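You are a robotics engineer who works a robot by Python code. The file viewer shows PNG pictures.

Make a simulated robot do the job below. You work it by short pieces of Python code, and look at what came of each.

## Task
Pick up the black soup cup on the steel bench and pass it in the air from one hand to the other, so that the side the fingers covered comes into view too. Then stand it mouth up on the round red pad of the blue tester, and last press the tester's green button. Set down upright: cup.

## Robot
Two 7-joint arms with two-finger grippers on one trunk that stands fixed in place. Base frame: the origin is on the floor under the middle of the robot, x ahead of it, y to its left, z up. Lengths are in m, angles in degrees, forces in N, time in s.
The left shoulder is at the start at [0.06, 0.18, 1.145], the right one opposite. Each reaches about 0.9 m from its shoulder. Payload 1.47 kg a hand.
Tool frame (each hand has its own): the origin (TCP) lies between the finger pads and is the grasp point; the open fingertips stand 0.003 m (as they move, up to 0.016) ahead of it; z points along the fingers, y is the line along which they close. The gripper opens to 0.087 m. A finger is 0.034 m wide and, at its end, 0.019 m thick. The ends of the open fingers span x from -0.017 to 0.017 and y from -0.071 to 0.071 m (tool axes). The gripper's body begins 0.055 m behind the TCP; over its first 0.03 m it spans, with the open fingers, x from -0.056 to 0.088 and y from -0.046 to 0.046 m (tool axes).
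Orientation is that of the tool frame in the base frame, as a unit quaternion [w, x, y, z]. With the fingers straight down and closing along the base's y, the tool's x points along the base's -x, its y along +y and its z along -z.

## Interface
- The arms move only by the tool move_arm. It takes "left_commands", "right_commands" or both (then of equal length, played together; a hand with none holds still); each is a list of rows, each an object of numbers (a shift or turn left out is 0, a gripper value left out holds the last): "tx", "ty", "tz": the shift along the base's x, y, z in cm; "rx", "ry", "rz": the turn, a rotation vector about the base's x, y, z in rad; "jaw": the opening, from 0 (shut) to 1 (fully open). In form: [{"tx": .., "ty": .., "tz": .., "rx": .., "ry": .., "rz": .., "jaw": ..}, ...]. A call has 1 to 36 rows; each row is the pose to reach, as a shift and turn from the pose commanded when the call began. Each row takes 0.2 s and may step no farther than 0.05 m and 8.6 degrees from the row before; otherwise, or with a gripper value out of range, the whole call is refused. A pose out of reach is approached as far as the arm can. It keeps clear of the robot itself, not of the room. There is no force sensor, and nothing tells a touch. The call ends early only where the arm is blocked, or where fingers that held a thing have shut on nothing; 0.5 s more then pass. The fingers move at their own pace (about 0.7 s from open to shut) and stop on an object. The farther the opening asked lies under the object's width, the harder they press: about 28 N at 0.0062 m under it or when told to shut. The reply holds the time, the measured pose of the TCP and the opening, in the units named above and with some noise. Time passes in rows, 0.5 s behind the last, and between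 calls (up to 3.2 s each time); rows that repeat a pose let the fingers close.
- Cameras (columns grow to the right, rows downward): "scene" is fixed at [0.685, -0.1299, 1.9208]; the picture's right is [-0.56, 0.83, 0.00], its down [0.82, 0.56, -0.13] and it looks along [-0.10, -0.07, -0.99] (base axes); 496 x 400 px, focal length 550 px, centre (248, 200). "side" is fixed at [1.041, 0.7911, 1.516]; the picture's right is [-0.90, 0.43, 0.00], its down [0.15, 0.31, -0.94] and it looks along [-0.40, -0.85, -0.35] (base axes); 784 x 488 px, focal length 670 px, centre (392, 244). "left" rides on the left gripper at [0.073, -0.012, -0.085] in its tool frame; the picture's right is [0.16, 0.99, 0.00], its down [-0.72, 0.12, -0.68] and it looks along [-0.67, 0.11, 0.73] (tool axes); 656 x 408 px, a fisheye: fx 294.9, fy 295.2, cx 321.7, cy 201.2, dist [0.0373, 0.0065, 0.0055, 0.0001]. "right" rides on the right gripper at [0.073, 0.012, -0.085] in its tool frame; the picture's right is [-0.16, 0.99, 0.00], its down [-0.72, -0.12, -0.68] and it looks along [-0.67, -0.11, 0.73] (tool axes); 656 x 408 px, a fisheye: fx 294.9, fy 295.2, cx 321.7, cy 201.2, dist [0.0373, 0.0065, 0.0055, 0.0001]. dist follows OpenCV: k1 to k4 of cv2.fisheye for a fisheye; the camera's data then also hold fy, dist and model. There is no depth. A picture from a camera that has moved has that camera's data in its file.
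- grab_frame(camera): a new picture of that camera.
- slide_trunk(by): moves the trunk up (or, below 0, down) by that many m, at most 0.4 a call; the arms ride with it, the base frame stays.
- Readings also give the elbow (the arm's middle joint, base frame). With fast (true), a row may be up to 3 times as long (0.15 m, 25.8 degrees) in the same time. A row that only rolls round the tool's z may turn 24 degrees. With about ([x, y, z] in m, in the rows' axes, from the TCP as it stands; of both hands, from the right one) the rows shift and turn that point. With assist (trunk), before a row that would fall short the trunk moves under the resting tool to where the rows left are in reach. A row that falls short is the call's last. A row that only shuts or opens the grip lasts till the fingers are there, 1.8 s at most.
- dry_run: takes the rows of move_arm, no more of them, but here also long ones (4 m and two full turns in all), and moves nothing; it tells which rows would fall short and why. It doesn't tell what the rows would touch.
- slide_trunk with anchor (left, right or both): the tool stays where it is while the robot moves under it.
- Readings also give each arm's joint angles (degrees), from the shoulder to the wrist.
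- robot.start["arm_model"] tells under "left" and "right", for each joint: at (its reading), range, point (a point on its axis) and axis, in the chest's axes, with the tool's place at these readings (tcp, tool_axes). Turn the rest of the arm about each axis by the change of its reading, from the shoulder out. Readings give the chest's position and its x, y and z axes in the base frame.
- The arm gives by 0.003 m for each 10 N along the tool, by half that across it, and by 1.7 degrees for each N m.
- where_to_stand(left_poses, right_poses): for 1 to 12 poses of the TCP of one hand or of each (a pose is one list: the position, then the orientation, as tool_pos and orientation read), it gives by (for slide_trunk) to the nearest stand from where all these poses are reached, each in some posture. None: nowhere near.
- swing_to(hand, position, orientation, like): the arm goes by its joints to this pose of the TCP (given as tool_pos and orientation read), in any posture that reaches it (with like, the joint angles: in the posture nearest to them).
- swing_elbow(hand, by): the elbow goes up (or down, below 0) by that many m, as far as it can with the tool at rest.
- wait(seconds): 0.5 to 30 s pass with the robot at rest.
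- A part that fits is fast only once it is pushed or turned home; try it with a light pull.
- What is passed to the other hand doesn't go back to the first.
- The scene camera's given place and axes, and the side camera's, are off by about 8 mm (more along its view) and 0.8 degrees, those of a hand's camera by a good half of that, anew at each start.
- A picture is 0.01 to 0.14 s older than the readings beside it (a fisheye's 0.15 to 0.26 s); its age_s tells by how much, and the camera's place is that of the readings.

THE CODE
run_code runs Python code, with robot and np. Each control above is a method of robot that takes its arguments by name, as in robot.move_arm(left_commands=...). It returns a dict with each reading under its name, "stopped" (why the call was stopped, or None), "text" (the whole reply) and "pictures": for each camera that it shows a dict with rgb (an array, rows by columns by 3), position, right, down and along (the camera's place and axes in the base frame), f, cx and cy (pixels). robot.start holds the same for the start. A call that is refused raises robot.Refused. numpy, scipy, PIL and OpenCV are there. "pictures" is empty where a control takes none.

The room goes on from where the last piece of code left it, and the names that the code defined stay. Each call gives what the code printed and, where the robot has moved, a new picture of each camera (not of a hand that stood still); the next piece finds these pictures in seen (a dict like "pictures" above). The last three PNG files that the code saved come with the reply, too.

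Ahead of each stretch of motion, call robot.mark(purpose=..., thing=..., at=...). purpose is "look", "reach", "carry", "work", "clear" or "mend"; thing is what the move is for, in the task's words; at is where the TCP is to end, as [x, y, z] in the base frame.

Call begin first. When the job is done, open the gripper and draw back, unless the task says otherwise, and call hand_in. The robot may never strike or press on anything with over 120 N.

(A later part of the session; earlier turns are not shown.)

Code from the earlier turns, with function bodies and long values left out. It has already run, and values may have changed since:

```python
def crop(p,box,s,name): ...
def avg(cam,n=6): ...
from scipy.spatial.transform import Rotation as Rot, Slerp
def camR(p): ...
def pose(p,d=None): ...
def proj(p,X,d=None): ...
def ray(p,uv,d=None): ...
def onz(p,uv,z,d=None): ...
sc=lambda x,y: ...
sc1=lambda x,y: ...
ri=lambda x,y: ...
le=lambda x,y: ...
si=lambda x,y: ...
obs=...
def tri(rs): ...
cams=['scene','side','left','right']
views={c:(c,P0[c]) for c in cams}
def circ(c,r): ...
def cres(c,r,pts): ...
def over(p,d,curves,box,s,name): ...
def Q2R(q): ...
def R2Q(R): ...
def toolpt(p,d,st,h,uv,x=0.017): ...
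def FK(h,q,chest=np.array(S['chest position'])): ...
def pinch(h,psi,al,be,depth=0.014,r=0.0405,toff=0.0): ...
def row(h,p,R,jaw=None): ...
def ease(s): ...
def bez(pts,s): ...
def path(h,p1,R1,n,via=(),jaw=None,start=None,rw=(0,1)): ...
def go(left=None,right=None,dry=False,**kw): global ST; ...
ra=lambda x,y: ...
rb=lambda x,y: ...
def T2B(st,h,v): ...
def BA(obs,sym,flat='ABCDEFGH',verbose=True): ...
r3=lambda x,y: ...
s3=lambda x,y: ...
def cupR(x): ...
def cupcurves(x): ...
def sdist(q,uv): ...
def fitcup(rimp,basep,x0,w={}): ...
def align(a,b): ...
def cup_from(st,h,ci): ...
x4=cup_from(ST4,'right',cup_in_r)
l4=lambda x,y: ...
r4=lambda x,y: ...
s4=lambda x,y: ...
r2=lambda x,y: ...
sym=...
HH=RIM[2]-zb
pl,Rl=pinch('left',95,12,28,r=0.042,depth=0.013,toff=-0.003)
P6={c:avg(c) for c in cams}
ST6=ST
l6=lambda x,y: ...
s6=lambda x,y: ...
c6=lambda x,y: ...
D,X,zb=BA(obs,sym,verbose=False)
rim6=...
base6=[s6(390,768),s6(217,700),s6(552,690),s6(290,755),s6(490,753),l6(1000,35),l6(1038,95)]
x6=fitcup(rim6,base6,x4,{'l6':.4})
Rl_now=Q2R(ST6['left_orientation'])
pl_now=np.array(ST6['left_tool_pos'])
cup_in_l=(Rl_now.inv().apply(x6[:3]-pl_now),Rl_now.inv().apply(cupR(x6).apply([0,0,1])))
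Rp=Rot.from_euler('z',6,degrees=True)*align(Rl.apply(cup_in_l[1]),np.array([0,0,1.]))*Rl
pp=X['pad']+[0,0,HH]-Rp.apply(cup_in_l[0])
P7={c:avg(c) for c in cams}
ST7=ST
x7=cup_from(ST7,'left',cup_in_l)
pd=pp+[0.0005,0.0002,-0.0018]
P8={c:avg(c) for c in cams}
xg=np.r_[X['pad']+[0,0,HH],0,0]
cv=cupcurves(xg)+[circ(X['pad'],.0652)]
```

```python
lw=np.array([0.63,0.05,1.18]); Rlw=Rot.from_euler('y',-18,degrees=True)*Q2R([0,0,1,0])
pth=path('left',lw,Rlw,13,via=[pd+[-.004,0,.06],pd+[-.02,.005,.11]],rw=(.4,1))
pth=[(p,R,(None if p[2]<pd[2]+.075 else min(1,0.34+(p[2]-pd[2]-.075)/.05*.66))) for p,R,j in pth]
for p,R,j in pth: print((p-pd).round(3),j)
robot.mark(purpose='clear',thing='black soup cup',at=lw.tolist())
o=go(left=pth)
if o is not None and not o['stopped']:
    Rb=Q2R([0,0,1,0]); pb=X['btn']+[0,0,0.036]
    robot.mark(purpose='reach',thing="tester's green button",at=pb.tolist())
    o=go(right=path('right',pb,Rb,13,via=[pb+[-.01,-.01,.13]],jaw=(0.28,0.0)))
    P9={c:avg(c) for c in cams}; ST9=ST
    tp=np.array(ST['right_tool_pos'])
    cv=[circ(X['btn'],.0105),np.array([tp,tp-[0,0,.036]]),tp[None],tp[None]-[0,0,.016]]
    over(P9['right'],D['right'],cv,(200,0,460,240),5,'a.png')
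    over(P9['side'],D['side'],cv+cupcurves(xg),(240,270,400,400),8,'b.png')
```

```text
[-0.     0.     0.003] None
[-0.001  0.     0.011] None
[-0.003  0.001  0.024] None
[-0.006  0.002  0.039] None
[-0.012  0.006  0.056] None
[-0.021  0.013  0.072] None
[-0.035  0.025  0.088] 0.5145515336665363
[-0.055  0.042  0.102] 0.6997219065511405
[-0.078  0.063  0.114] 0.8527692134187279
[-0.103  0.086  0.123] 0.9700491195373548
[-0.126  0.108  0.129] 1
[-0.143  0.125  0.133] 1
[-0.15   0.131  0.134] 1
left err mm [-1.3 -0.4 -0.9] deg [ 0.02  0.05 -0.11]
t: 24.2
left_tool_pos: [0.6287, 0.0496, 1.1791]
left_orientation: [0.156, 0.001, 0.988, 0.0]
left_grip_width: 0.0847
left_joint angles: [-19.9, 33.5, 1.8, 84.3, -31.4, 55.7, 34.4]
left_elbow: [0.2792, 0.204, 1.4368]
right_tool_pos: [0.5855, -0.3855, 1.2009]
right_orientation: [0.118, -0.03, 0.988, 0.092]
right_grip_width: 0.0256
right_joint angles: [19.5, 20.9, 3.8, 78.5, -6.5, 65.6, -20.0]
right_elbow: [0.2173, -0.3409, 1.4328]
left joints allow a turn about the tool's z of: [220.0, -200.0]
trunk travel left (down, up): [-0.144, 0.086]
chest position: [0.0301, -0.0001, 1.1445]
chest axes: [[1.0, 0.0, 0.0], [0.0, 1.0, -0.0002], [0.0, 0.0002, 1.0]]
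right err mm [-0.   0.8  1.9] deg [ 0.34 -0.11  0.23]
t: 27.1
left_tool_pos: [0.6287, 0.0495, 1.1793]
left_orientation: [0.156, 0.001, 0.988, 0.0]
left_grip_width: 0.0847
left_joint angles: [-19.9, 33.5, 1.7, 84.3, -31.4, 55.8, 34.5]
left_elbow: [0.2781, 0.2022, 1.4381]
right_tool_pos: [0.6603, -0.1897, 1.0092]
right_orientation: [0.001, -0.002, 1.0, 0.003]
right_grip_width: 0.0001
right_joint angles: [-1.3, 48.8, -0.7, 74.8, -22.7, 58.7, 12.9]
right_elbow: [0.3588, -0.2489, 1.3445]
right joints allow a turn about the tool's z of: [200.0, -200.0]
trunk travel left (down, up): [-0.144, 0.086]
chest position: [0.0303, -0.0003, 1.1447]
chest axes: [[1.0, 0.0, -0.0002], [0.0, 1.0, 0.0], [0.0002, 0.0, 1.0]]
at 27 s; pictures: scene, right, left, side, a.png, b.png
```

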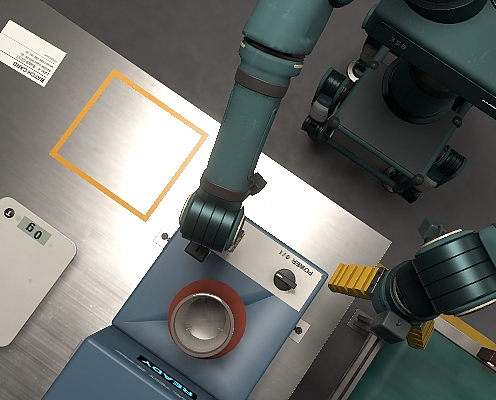

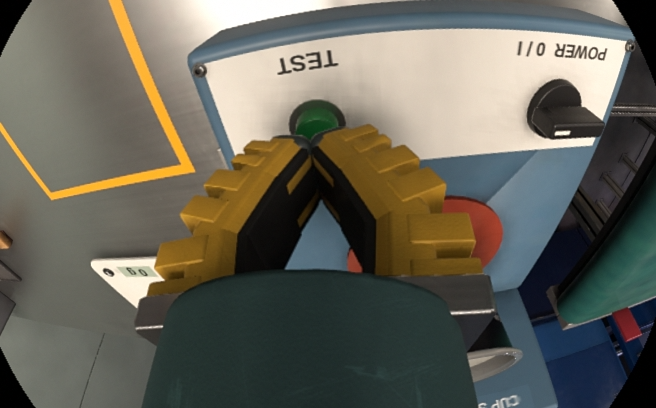

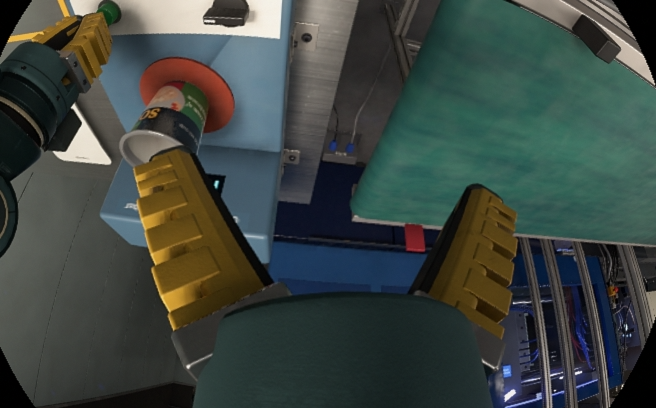

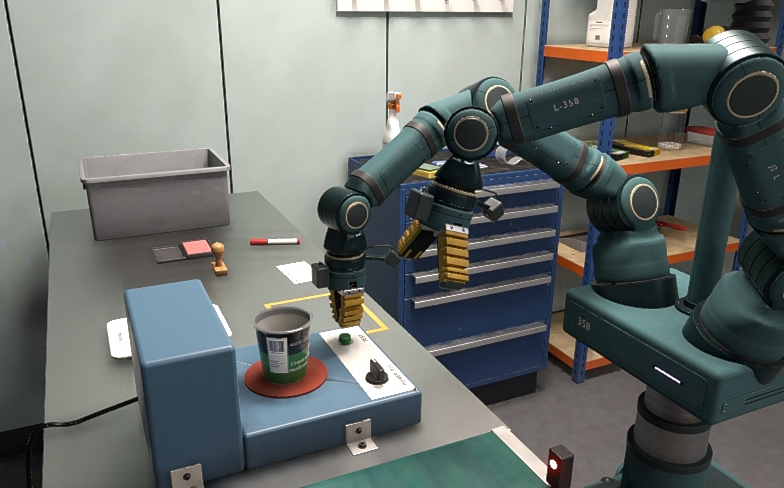

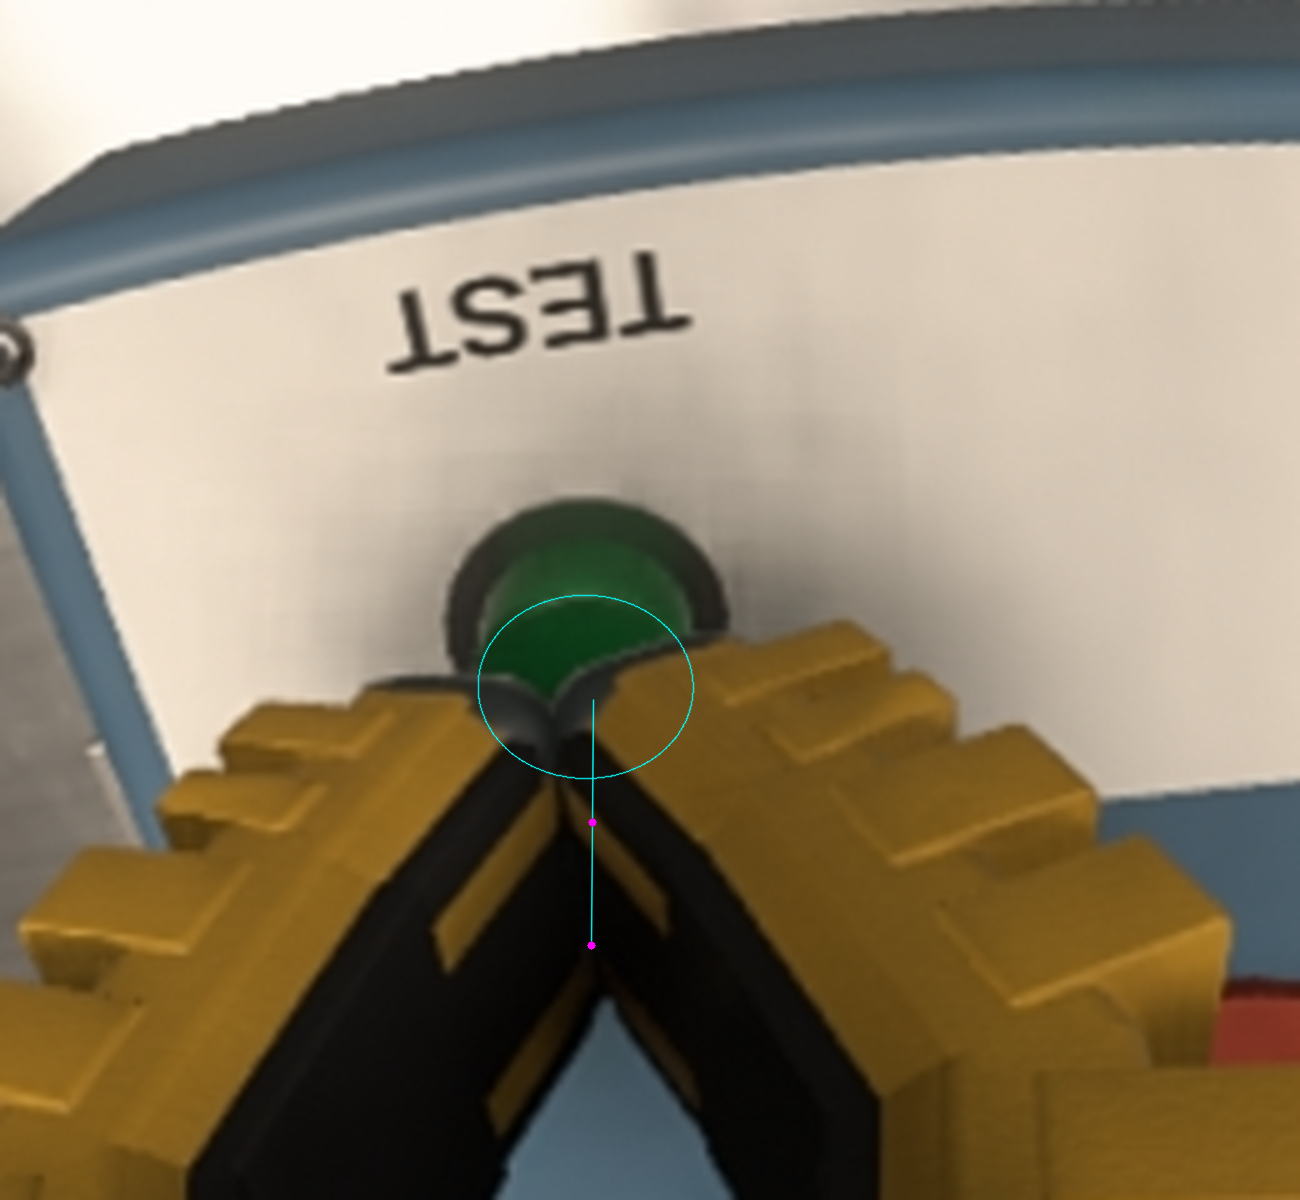

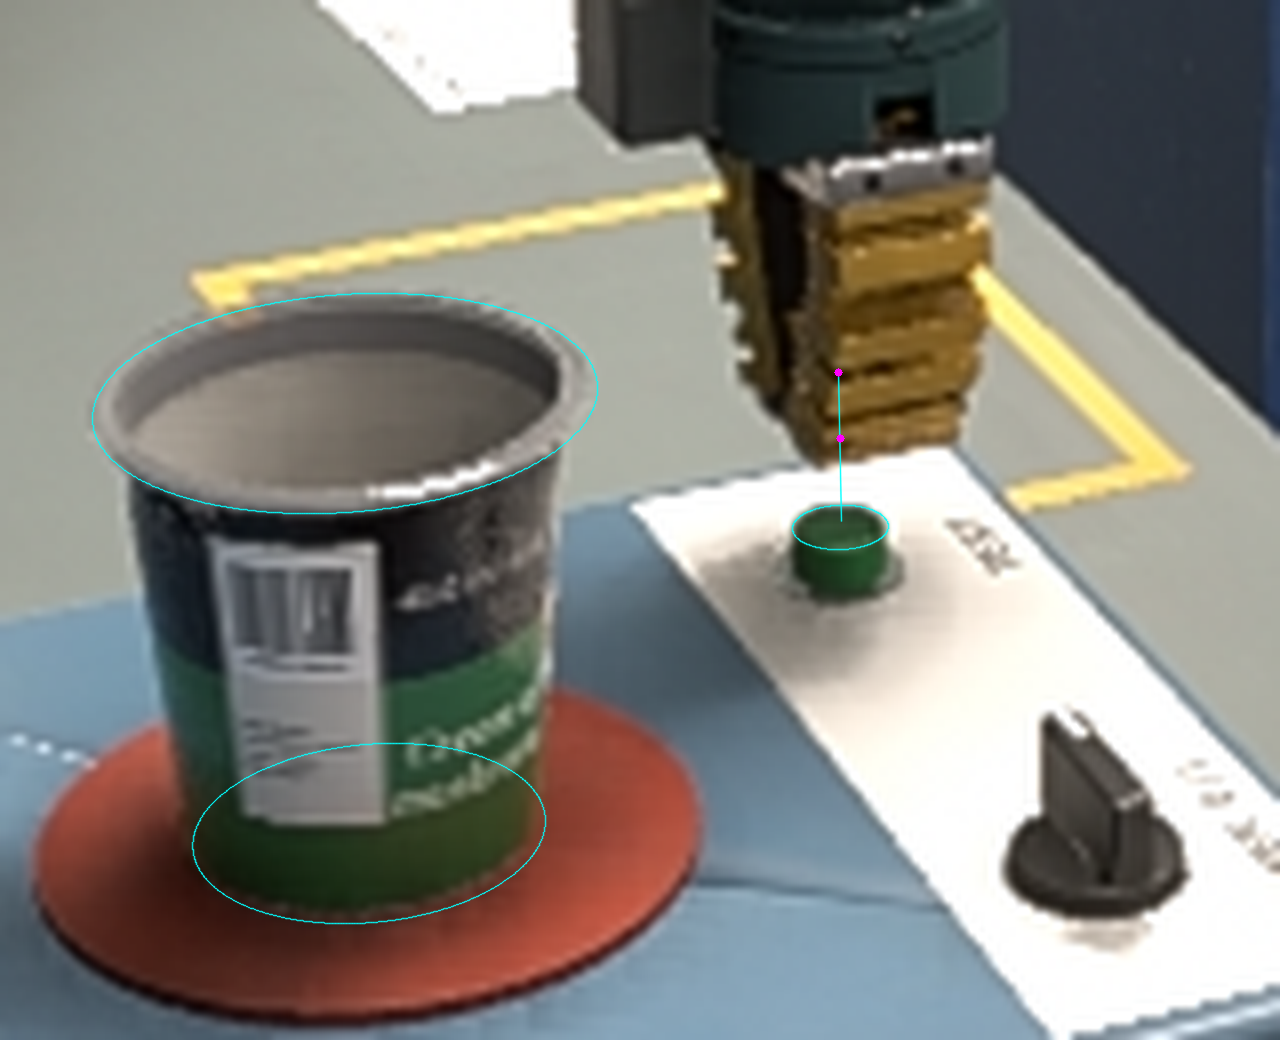

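```python
pq=X['btn']+[0,-0.0004,0.0062]
robot.mark(purpose='work',thing="tester's green button",at=pq.tolist())
o=go(right=path('right',pq,Rb,6))
PA={c:avg(c,3) for c in cams}
crop(PA['side'],(310,290,385,360),12,'a.png')
crop(PA['scene'],(120,270,260,400),7,'b.png')
```

```text
right err mm [0.4 1.3 5.3] deg [ 0.11 -0.11  0.34]
t: 28.9
left_tool_pos: [0.6288, 0.0507, 1.1796]
left_orientation: [0.156, 0.001, 0.988, 0.0]
left_grip_width: 0.0847
left_joint angles: [-19.9, 33.5, 1.7, 84.3, -31.4, 55.8, 34.5]
left_elbow: [0.2781, 0.2022, 1.4381]
right_tool_pos: [0.6607, -0.1896, 0.9828]
right_orientation: [0.001, -0.003, 1.0, 0.001]
right_grip_width: 0.0001
right_joint angles: [-0.8, 51.1, -1.3, 75.1, -23.1, 55.9, 13.1]
right_elbow: [0.3657, -0.2452, 1.3295]
right joints allow a turn about the tool's z of: [200.0, -200.0]
trunk travel left (down, up): [-0.144, 0.086]
chest position: [0.0287, -0.0002, 1.1449]
chest axes: [[1.0, 0.0, 0.0008], [0.0, 1.0, -0.0003], [-0.0008, 0.0003, 1.0]]
at 29 s; pictures: scene, right, side, a.png, b.png
```

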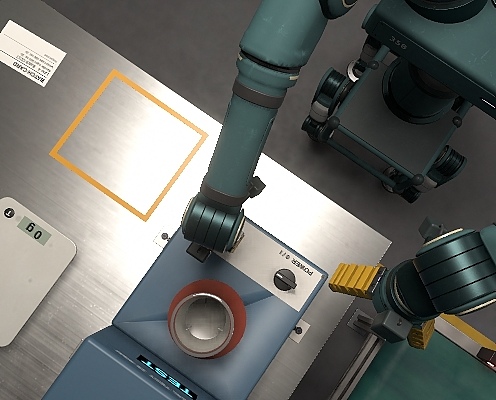

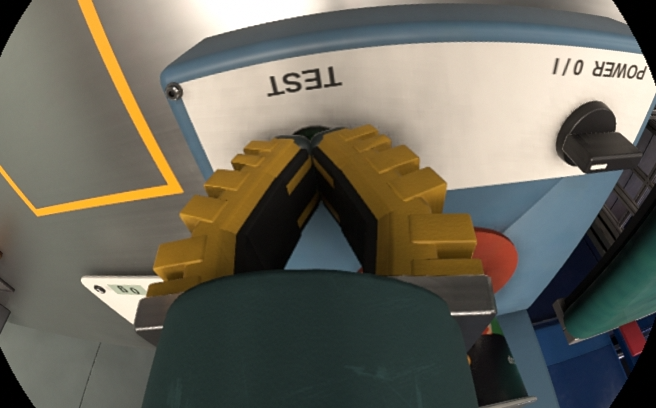

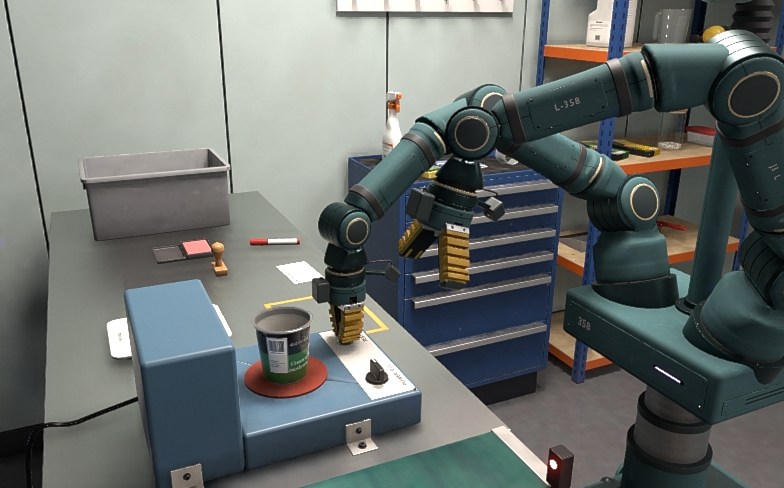

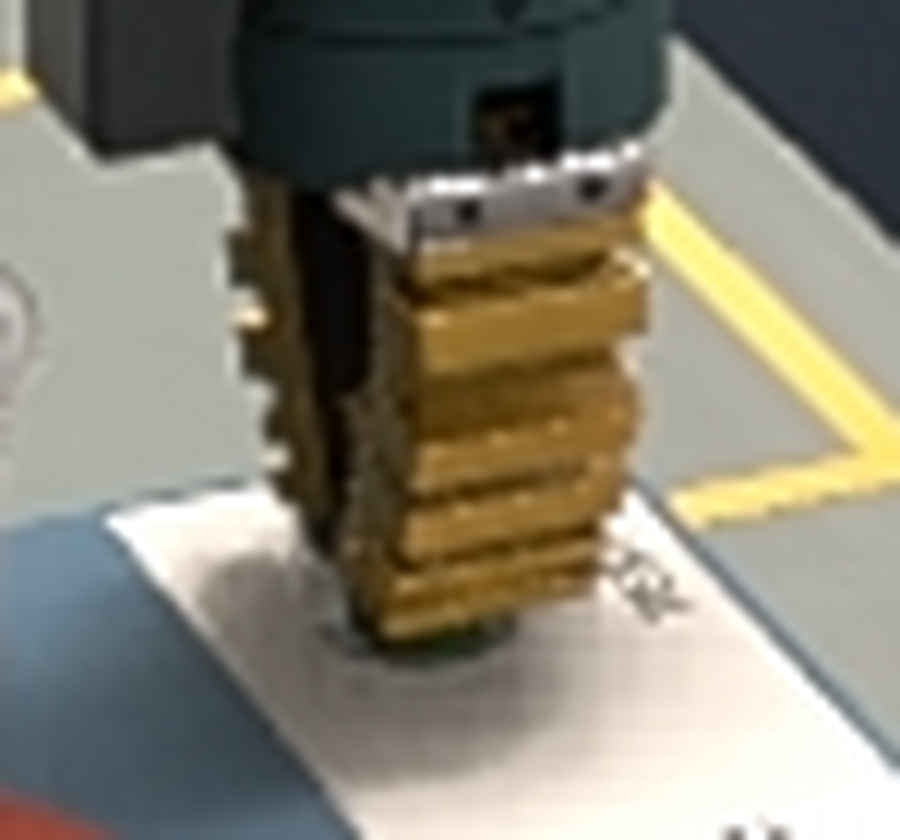

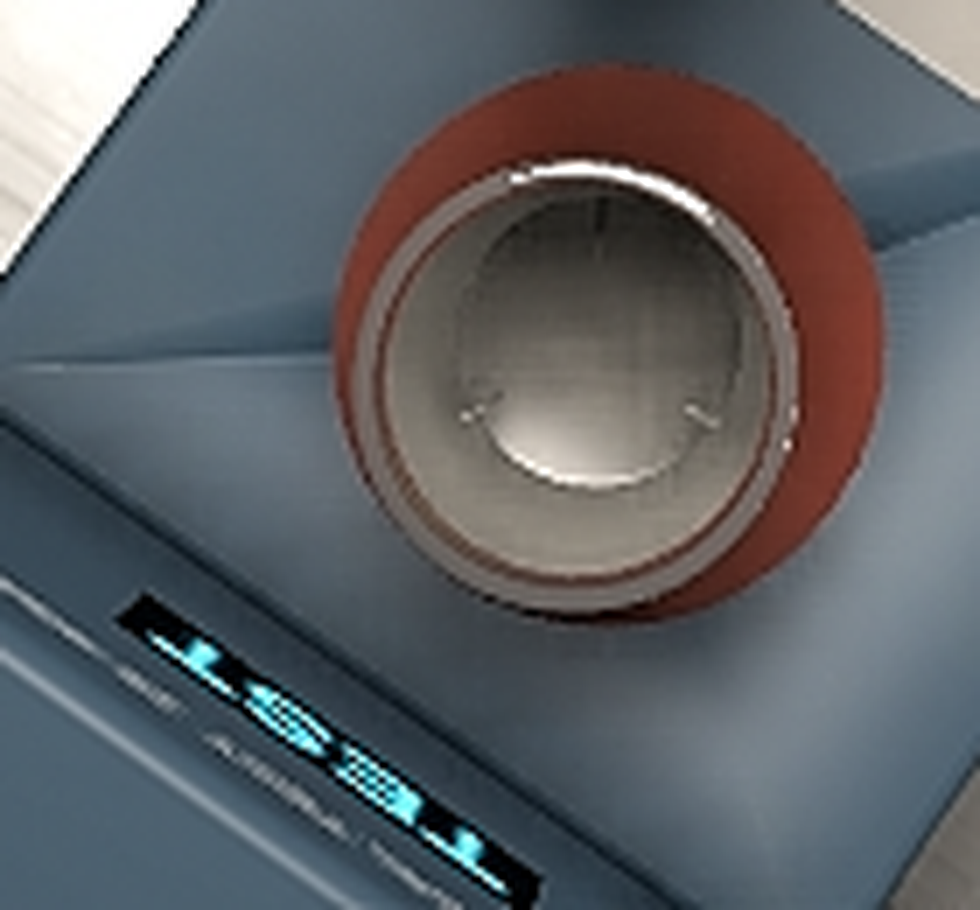

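```python
rw_=np.array([0.57,-0.28,1.16])
pth=path('right',rw_,Rb,10,via=[pq+[0,0,.10]])
pth=[(p,R,(None if p[2]<pq[2]+.045 else min(1,(p[2]-pq[2]-.03)/.1))) for p,R,j in pth]
robot.mark(purpose='clear',thing="tester's green button",at=rw_.tolist())
o=go(right=pth)
PB={c:avg(c,3) for c in cams}
crop(PB['scene'],(120,200,320,400),5,'a.png')
```

```text
right err mm [-0.5  0.6 -0.1] deg [-0.   -0.   -0.11]
t: 31.3
left_tool_pos: [0.6293, 0.0488, 1.1787]
left_orientation: [0.156, 0.001, 0.988, 0.0]
left_grip_width: 0.0847
left_joint angles: [-19.9, 33.5, 1.7, 84.3, -31.4, 55.8, 34.5]
left_elbow: [0.2781, 0.2022, 1.4381]
right_tool_pos: [0.5695, -0.2794, 1.1599]
right_orientation: [0.0, 0.001, 1.0, 0.0]
right_grip_width: 0.0873
right_joint angles: [1.2, 24.1, -1.6, 87.2, -21.1, 69.1, 5.2]
right_elbow: [0.244, -0.2951, 1.4405]
right joints allow a turn about the tool's z of: [230.0, -190.0]
trunk travel left (down, up): [-0.144, 0.086]
chest position: [0.0304, -0.0011, 1.1449]
chest axes: [[1.0, -0.0001, 0.0], [0.0001, 1.0, 0.0], [0.0, 0.0, 1.0]]
at 31 s; pictures: scene, right, side, a.png
```

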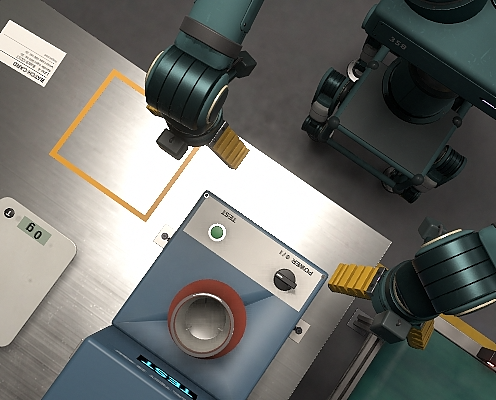

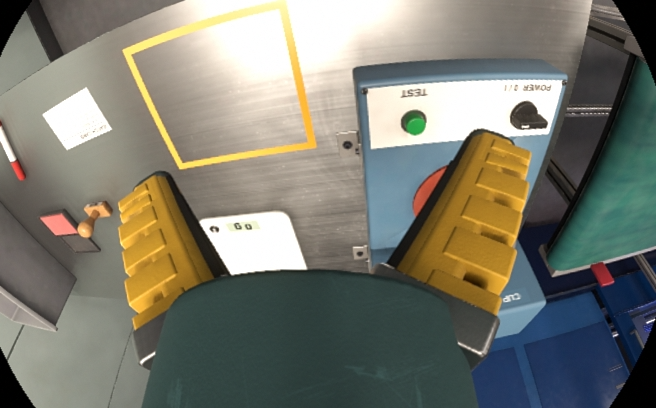

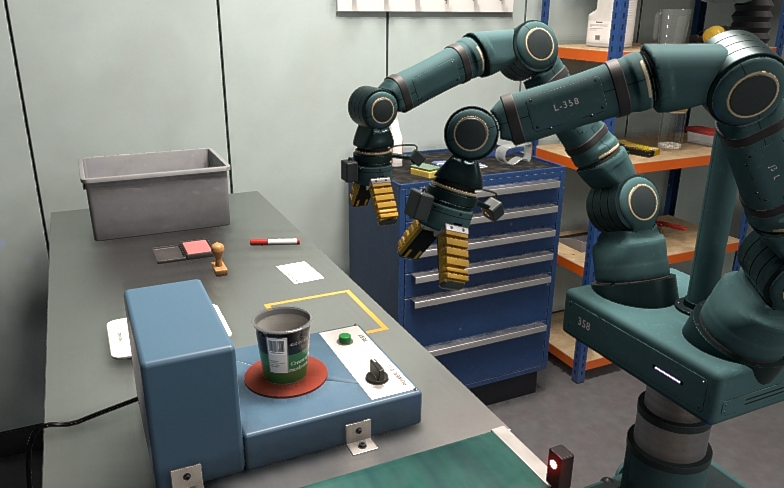

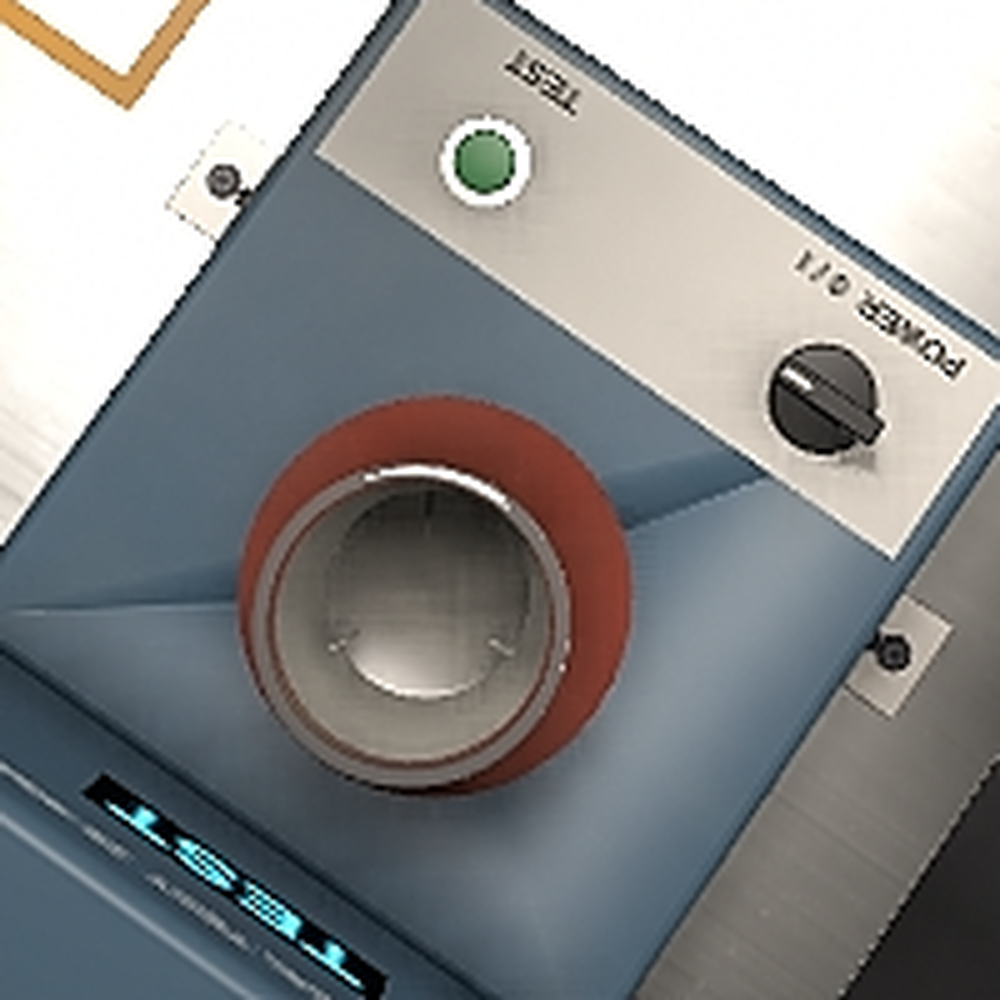

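Request:
hand_in()

```text
Handed in.
```

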